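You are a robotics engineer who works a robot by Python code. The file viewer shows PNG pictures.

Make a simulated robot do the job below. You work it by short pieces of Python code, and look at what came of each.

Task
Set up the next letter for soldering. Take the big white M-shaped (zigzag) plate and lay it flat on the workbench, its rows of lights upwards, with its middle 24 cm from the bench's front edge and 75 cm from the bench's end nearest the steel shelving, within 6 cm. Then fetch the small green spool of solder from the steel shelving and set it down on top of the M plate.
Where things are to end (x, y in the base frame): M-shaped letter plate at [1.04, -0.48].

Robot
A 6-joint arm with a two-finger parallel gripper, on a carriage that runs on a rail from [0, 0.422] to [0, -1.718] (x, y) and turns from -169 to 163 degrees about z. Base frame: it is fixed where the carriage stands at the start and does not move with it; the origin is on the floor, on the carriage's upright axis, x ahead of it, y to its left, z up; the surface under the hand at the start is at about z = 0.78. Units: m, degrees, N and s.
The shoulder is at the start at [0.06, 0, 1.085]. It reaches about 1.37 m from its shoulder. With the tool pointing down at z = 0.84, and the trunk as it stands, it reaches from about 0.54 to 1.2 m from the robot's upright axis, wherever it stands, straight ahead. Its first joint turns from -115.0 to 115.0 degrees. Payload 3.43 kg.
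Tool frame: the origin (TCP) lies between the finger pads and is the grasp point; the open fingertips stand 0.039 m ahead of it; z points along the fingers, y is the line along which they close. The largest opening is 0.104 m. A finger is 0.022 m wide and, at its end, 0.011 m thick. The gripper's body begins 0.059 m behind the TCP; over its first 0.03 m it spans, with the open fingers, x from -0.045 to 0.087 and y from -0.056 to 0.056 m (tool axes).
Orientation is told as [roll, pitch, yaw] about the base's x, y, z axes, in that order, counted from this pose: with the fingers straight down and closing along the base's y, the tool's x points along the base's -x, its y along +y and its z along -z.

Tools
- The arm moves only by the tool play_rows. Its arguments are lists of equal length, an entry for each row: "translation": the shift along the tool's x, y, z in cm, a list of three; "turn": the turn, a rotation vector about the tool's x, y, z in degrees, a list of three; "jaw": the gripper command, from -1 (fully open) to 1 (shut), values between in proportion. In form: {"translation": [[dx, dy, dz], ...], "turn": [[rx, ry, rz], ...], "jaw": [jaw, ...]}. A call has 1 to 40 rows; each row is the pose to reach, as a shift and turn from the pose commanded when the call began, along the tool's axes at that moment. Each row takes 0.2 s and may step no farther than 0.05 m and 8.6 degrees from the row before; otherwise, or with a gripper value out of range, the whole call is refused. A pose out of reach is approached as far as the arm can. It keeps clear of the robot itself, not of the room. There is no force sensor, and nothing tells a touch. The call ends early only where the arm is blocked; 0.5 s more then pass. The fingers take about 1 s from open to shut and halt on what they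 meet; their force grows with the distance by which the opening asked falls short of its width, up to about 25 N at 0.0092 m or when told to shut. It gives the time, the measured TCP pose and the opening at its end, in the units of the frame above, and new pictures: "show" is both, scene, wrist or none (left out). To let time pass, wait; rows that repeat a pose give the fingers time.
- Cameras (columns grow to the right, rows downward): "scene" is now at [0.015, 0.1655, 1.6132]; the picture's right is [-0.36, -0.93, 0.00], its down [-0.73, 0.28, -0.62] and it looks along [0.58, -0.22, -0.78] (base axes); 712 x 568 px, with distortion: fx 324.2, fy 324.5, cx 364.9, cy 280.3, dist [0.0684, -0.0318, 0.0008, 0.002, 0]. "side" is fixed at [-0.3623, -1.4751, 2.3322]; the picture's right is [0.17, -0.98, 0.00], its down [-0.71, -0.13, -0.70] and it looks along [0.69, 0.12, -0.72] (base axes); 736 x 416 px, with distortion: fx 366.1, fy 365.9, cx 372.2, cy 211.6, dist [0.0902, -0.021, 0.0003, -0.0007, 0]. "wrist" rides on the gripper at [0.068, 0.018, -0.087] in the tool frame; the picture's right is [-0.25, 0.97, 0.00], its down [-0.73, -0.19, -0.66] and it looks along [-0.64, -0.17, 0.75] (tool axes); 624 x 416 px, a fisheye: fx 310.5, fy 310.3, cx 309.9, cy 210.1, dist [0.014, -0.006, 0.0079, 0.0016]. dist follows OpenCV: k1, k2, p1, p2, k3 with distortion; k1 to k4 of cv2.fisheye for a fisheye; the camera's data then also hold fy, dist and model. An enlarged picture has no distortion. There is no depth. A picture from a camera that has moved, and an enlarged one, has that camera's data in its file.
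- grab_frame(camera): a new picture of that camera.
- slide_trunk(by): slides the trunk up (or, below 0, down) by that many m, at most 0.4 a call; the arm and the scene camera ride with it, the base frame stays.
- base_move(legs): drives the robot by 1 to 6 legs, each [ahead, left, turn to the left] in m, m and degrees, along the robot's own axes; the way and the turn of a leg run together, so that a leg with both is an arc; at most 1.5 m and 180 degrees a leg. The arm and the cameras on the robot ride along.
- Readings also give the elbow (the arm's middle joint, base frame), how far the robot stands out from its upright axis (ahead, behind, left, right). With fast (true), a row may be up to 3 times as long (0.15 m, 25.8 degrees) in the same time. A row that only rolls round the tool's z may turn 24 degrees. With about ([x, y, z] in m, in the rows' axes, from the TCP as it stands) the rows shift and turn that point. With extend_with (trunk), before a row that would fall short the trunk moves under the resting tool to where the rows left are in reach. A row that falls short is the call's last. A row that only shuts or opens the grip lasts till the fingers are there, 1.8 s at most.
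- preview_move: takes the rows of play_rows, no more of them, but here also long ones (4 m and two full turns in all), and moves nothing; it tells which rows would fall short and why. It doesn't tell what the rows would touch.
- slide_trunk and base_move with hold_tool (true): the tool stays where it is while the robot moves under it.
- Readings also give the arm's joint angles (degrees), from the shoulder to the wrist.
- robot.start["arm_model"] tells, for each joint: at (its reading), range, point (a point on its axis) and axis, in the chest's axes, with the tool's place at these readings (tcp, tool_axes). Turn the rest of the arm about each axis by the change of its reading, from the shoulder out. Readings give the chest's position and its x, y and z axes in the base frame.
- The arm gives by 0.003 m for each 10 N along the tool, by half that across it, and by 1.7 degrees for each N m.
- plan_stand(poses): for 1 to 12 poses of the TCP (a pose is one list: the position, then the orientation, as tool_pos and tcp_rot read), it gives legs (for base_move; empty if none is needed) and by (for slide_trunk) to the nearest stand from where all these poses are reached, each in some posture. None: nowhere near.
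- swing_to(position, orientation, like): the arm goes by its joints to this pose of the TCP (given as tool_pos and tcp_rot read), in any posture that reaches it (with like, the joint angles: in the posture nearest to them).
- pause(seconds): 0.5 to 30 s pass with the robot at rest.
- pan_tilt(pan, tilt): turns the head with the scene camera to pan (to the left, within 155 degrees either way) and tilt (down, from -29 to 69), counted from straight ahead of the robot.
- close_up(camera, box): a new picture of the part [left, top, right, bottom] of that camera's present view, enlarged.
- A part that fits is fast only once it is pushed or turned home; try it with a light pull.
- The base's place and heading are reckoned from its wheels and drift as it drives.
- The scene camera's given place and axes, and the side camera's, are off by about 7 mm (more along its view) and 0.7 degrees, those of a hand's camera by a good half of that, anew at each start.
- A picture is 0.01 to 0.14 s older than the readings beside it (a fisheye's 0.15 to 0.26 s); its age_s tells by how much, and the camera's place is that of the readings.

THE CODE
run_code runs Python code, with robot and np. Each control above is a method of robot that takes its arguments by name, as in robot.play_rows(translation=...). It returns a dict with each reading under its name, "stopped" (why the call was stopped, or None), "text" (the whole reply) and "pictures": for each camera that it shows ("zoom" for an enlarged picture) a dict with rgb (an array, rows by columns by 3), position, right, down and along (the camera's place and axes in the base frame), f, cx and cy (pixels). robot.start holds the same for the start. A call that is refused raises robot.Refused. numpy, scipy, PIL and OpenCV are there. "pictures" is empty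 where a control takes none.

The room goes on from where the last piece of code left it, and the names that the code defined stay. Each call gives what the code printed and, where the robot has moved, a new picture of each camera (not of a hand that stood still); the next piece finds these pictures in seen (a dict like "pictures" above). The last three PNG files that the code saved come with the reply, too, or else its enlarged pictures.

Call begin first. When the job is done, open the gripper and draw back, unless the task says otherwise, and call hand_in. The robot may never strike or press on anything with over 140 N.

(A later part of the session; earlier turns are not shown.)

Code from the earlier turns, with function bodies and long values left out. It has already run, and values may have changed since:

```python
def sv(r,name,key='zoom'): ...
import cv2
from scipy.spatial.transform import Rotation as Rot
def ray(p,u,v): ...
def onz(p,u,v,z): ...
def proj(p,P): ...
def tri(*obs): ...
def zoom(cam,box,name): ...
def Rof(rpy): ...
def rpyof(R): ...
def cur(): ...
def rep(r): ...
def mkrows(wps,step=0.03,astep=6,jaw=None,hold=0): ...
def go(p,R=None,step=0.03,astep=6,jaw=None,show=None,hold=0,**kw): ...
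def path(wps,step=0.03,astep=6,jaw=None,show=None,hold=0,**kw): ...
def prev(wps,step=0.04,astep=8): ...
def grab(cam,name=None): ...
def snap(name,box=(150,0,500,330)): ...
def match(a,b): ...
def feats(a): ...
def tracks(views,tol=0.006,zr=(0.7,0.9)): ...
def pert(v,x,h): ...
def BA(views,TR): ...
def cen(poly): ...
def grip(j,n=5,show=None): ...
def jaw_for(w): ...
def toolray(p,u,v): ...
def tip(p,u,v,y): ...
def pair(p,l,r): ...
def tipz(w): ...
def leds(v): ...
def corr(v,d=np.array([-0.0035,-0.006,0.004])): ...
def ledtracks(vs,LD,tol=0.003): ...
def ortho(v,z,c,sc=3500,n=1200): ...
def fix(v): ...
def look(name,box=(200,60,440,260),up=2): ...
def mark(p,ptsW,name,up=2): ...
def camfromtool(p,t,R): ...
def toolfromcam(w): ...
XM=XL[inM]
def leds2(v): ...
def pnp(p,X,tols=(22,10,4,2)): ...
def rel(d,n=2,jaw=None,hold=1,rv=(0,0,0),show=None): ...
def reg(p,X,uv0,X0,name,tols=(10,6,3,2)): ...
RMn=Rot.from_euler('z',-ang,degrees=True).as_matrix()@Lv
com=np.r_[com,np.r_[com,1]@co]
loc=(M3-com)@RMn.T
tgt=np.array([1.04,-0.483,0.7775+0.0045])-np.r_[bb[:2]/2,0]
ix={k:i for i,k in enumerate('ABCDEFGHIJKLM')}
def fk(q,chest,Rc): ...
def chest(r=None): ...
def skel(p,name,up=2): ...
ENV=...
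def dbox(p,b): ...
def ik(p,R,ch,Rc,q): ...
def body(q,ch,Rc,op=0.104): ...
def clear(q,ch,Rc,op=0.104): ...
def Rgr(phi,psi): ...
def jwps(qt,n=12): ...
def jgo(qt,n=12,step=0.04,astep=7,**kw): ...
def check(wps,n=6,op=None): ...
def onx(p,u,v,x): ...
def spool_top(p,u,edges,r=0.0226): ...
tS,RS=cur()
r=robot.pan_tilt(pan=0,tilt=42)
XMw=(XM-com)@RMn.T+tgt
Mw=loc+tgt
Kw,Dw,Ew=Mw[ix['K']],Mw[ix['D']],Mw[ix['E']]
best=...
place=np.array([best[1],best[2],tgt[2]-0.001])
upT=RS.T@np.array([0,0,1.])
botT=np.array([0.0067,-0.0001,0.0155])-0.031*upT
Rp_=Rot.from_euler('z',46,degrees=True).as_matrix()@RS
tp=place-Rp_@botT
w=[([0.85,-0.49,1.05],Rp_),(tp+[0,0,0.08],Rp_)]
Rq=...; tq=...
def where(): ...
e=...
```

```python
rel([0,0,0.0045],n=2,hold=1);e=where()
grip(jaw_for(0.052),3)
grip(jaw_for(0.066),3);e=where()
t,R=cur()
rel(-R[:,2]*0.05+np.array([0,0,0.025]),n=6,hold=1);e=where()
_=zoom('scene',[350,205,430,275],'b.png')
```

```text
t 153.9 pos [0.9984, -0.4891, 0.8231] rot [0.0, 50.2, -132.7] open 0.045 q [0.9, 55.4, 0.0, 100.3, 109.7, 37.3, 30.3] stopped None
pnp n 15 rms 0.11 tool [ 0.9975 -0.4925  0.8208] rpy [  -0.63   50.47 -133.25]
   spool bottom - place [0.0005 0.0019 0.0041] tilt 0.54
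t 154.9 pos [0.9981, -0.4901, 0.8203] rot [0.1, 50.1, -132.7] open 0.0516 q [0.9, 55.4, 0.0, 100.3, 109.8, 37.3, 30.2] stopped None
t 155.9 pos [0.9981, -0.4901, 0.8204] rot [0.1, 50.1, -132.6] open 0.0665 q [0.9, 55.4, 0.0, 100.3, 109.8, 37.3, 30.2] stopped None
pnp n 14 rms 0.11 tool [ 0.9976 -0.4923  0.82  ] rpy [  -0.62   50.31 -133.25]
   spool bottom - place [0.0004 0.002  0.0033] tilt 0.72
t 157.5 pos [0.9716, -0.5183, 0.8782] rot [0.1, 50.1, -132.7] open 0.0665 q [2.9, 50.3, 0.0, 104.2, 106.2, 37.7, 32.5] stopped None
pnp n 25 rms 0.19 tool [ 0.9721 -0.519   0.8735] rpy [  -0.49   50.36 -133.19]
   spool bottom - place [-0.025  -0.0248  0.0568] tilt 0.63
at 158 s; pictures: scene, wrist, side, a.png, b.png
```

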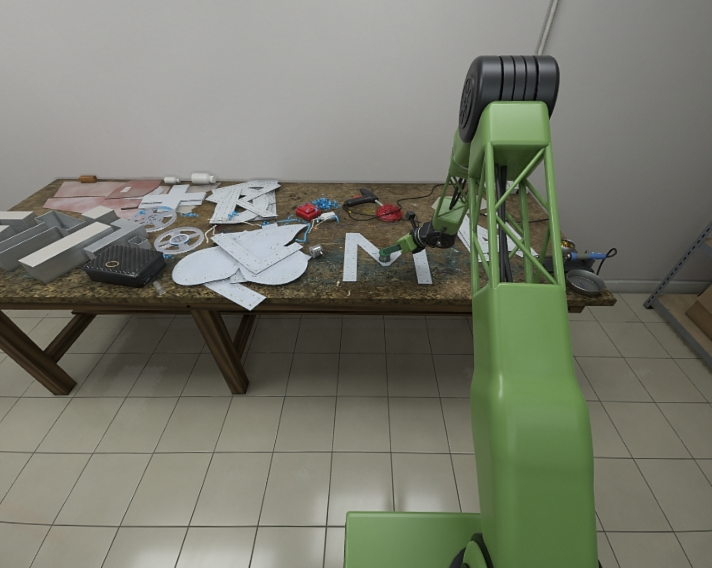

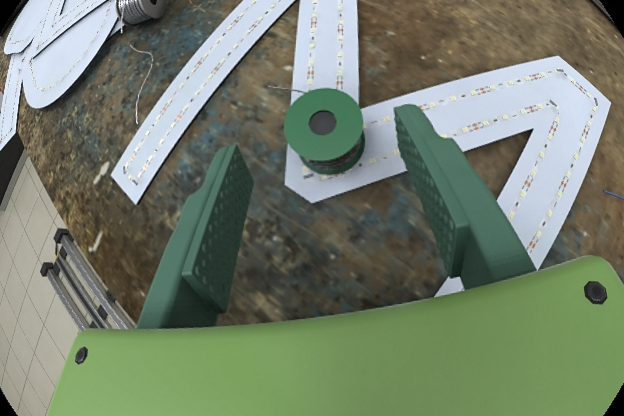

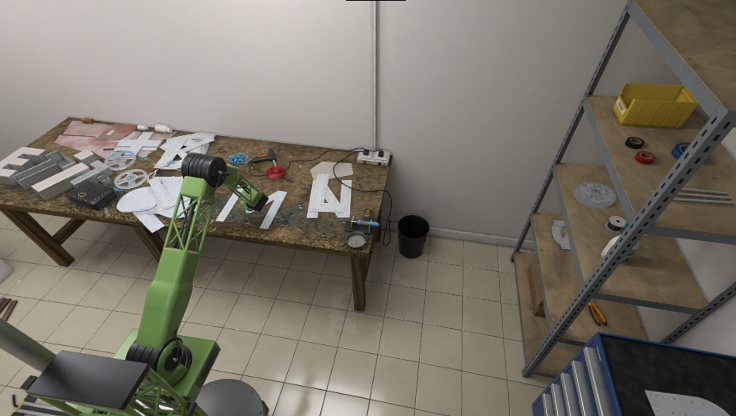

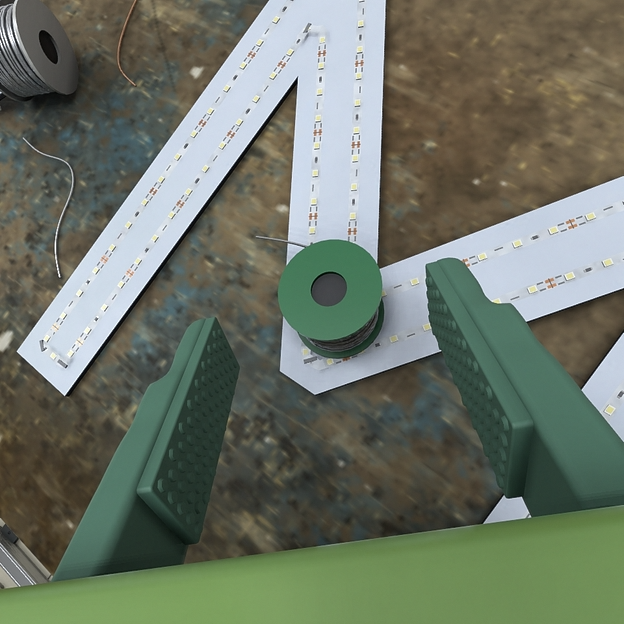

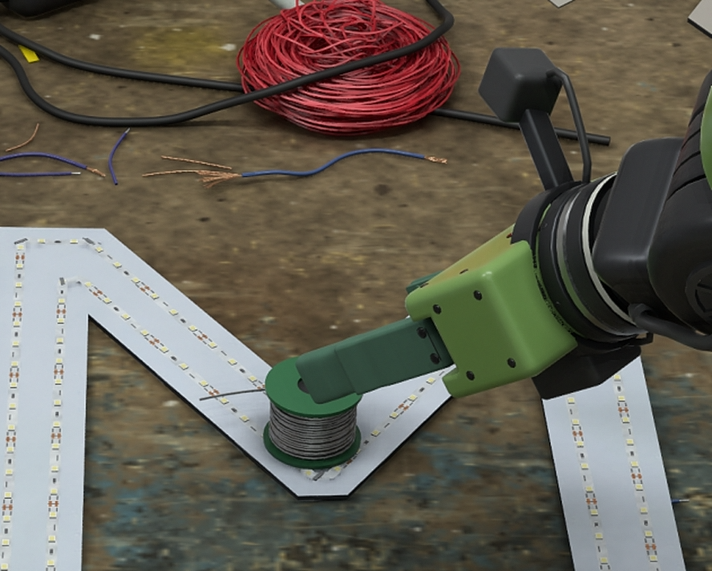

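```python
w=[([0.90,-0.52,1.02],None),([0.62,-0.47,1.30],None)]
if check(w)>0.03: path(w,0.03,5,jaw=-1,hold=1)
r=robot.pause(seconds=3);rep(r)
fb=zoom('scene',[300,170,640,330],'a.png')
fs=zoom('side',[100,130,400,270],'b.png')
_=zoom('side',[540,160,700,300],'c.png')
sc=grab('scene')
cn=onz(sc,616,296,0.78);e1=onz(sc,385,299,0.78);e2=onz(sc,529,194,0.78);Kk=onz(sc,385,254,0.783)
print(cn,e1,e2,Kk)
```

```text
q end [ -1.   1.   0. 128.  74.  35.  76.] {'bench': '0.090 finger'}
every row is in reach
t 162.3 pos [0.6222, -0.4683, 1.2992] rot [0.1, 50.1, -132.7] open 0.1035 q [-1.2, 1.5, 0.0, 127.9, 74.3, 34.8, 75.4] stopped None
t 165.3 pos [0.6221, -0.4683, 1.2993] rot [0.1, 50.1, -132.7] open 0.1035 q [-1.2, 1.6, 0.0, 127.9, 74.3, 34.9, 75.4] stopped None
[ 0.8099 -1.2225  0.78  ] [ 0.7908 -0.4705  0.78  ] [ 1.5183 -1.2044  0.78  ] [ 1.033  -0.4809  0.783 ]
at 165 s; pictures: scene, wrist, side, a.png, b.png, c.png
```

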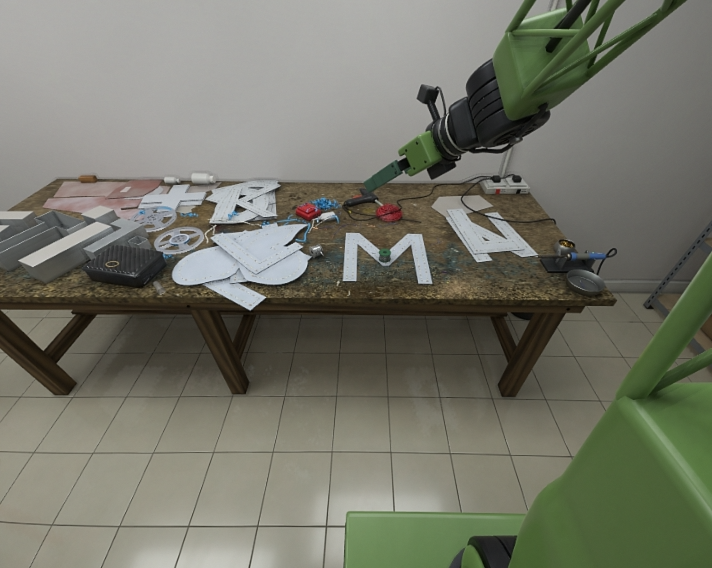

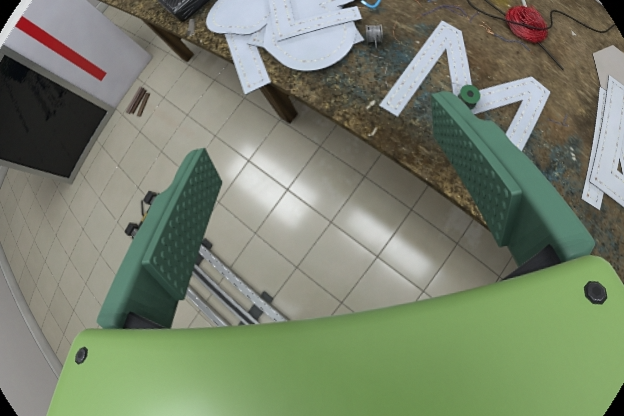

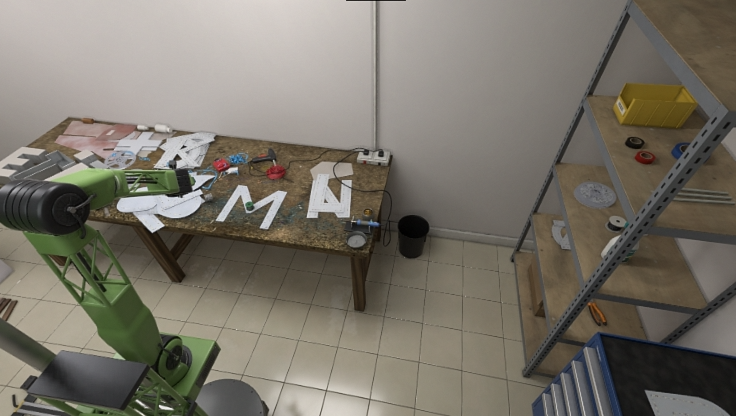

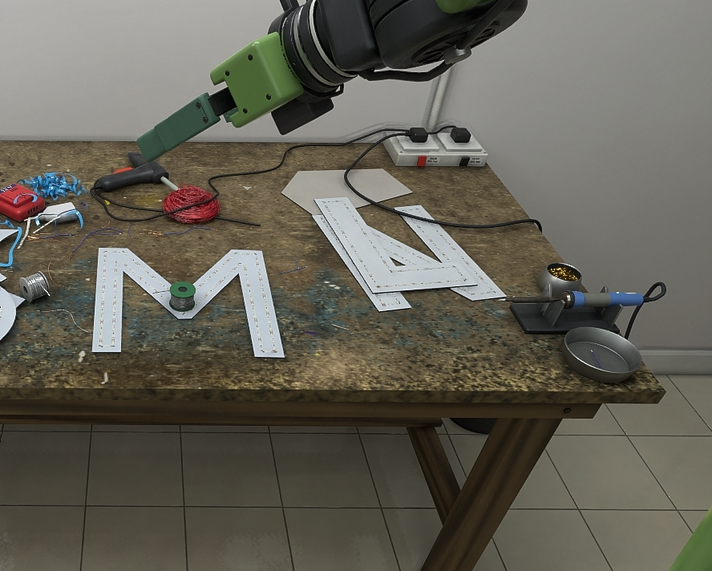

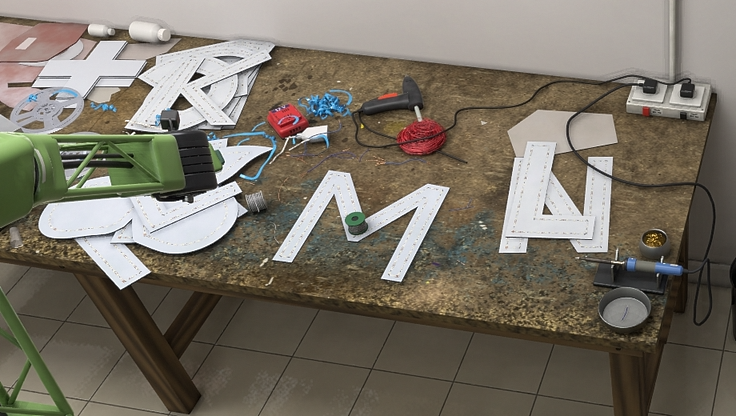

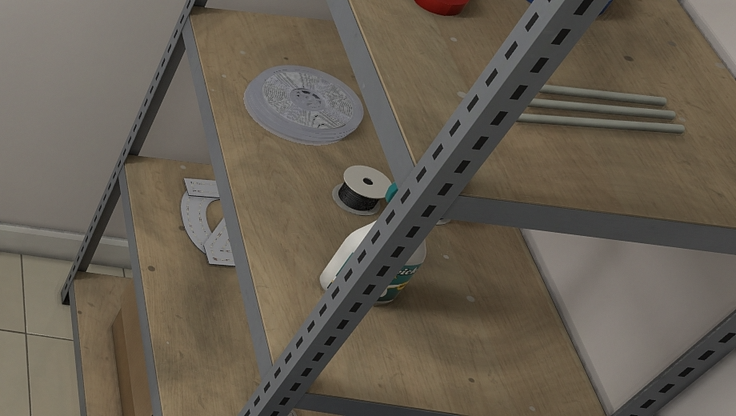

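Request:
hand_in()

```text
Handed in.
```

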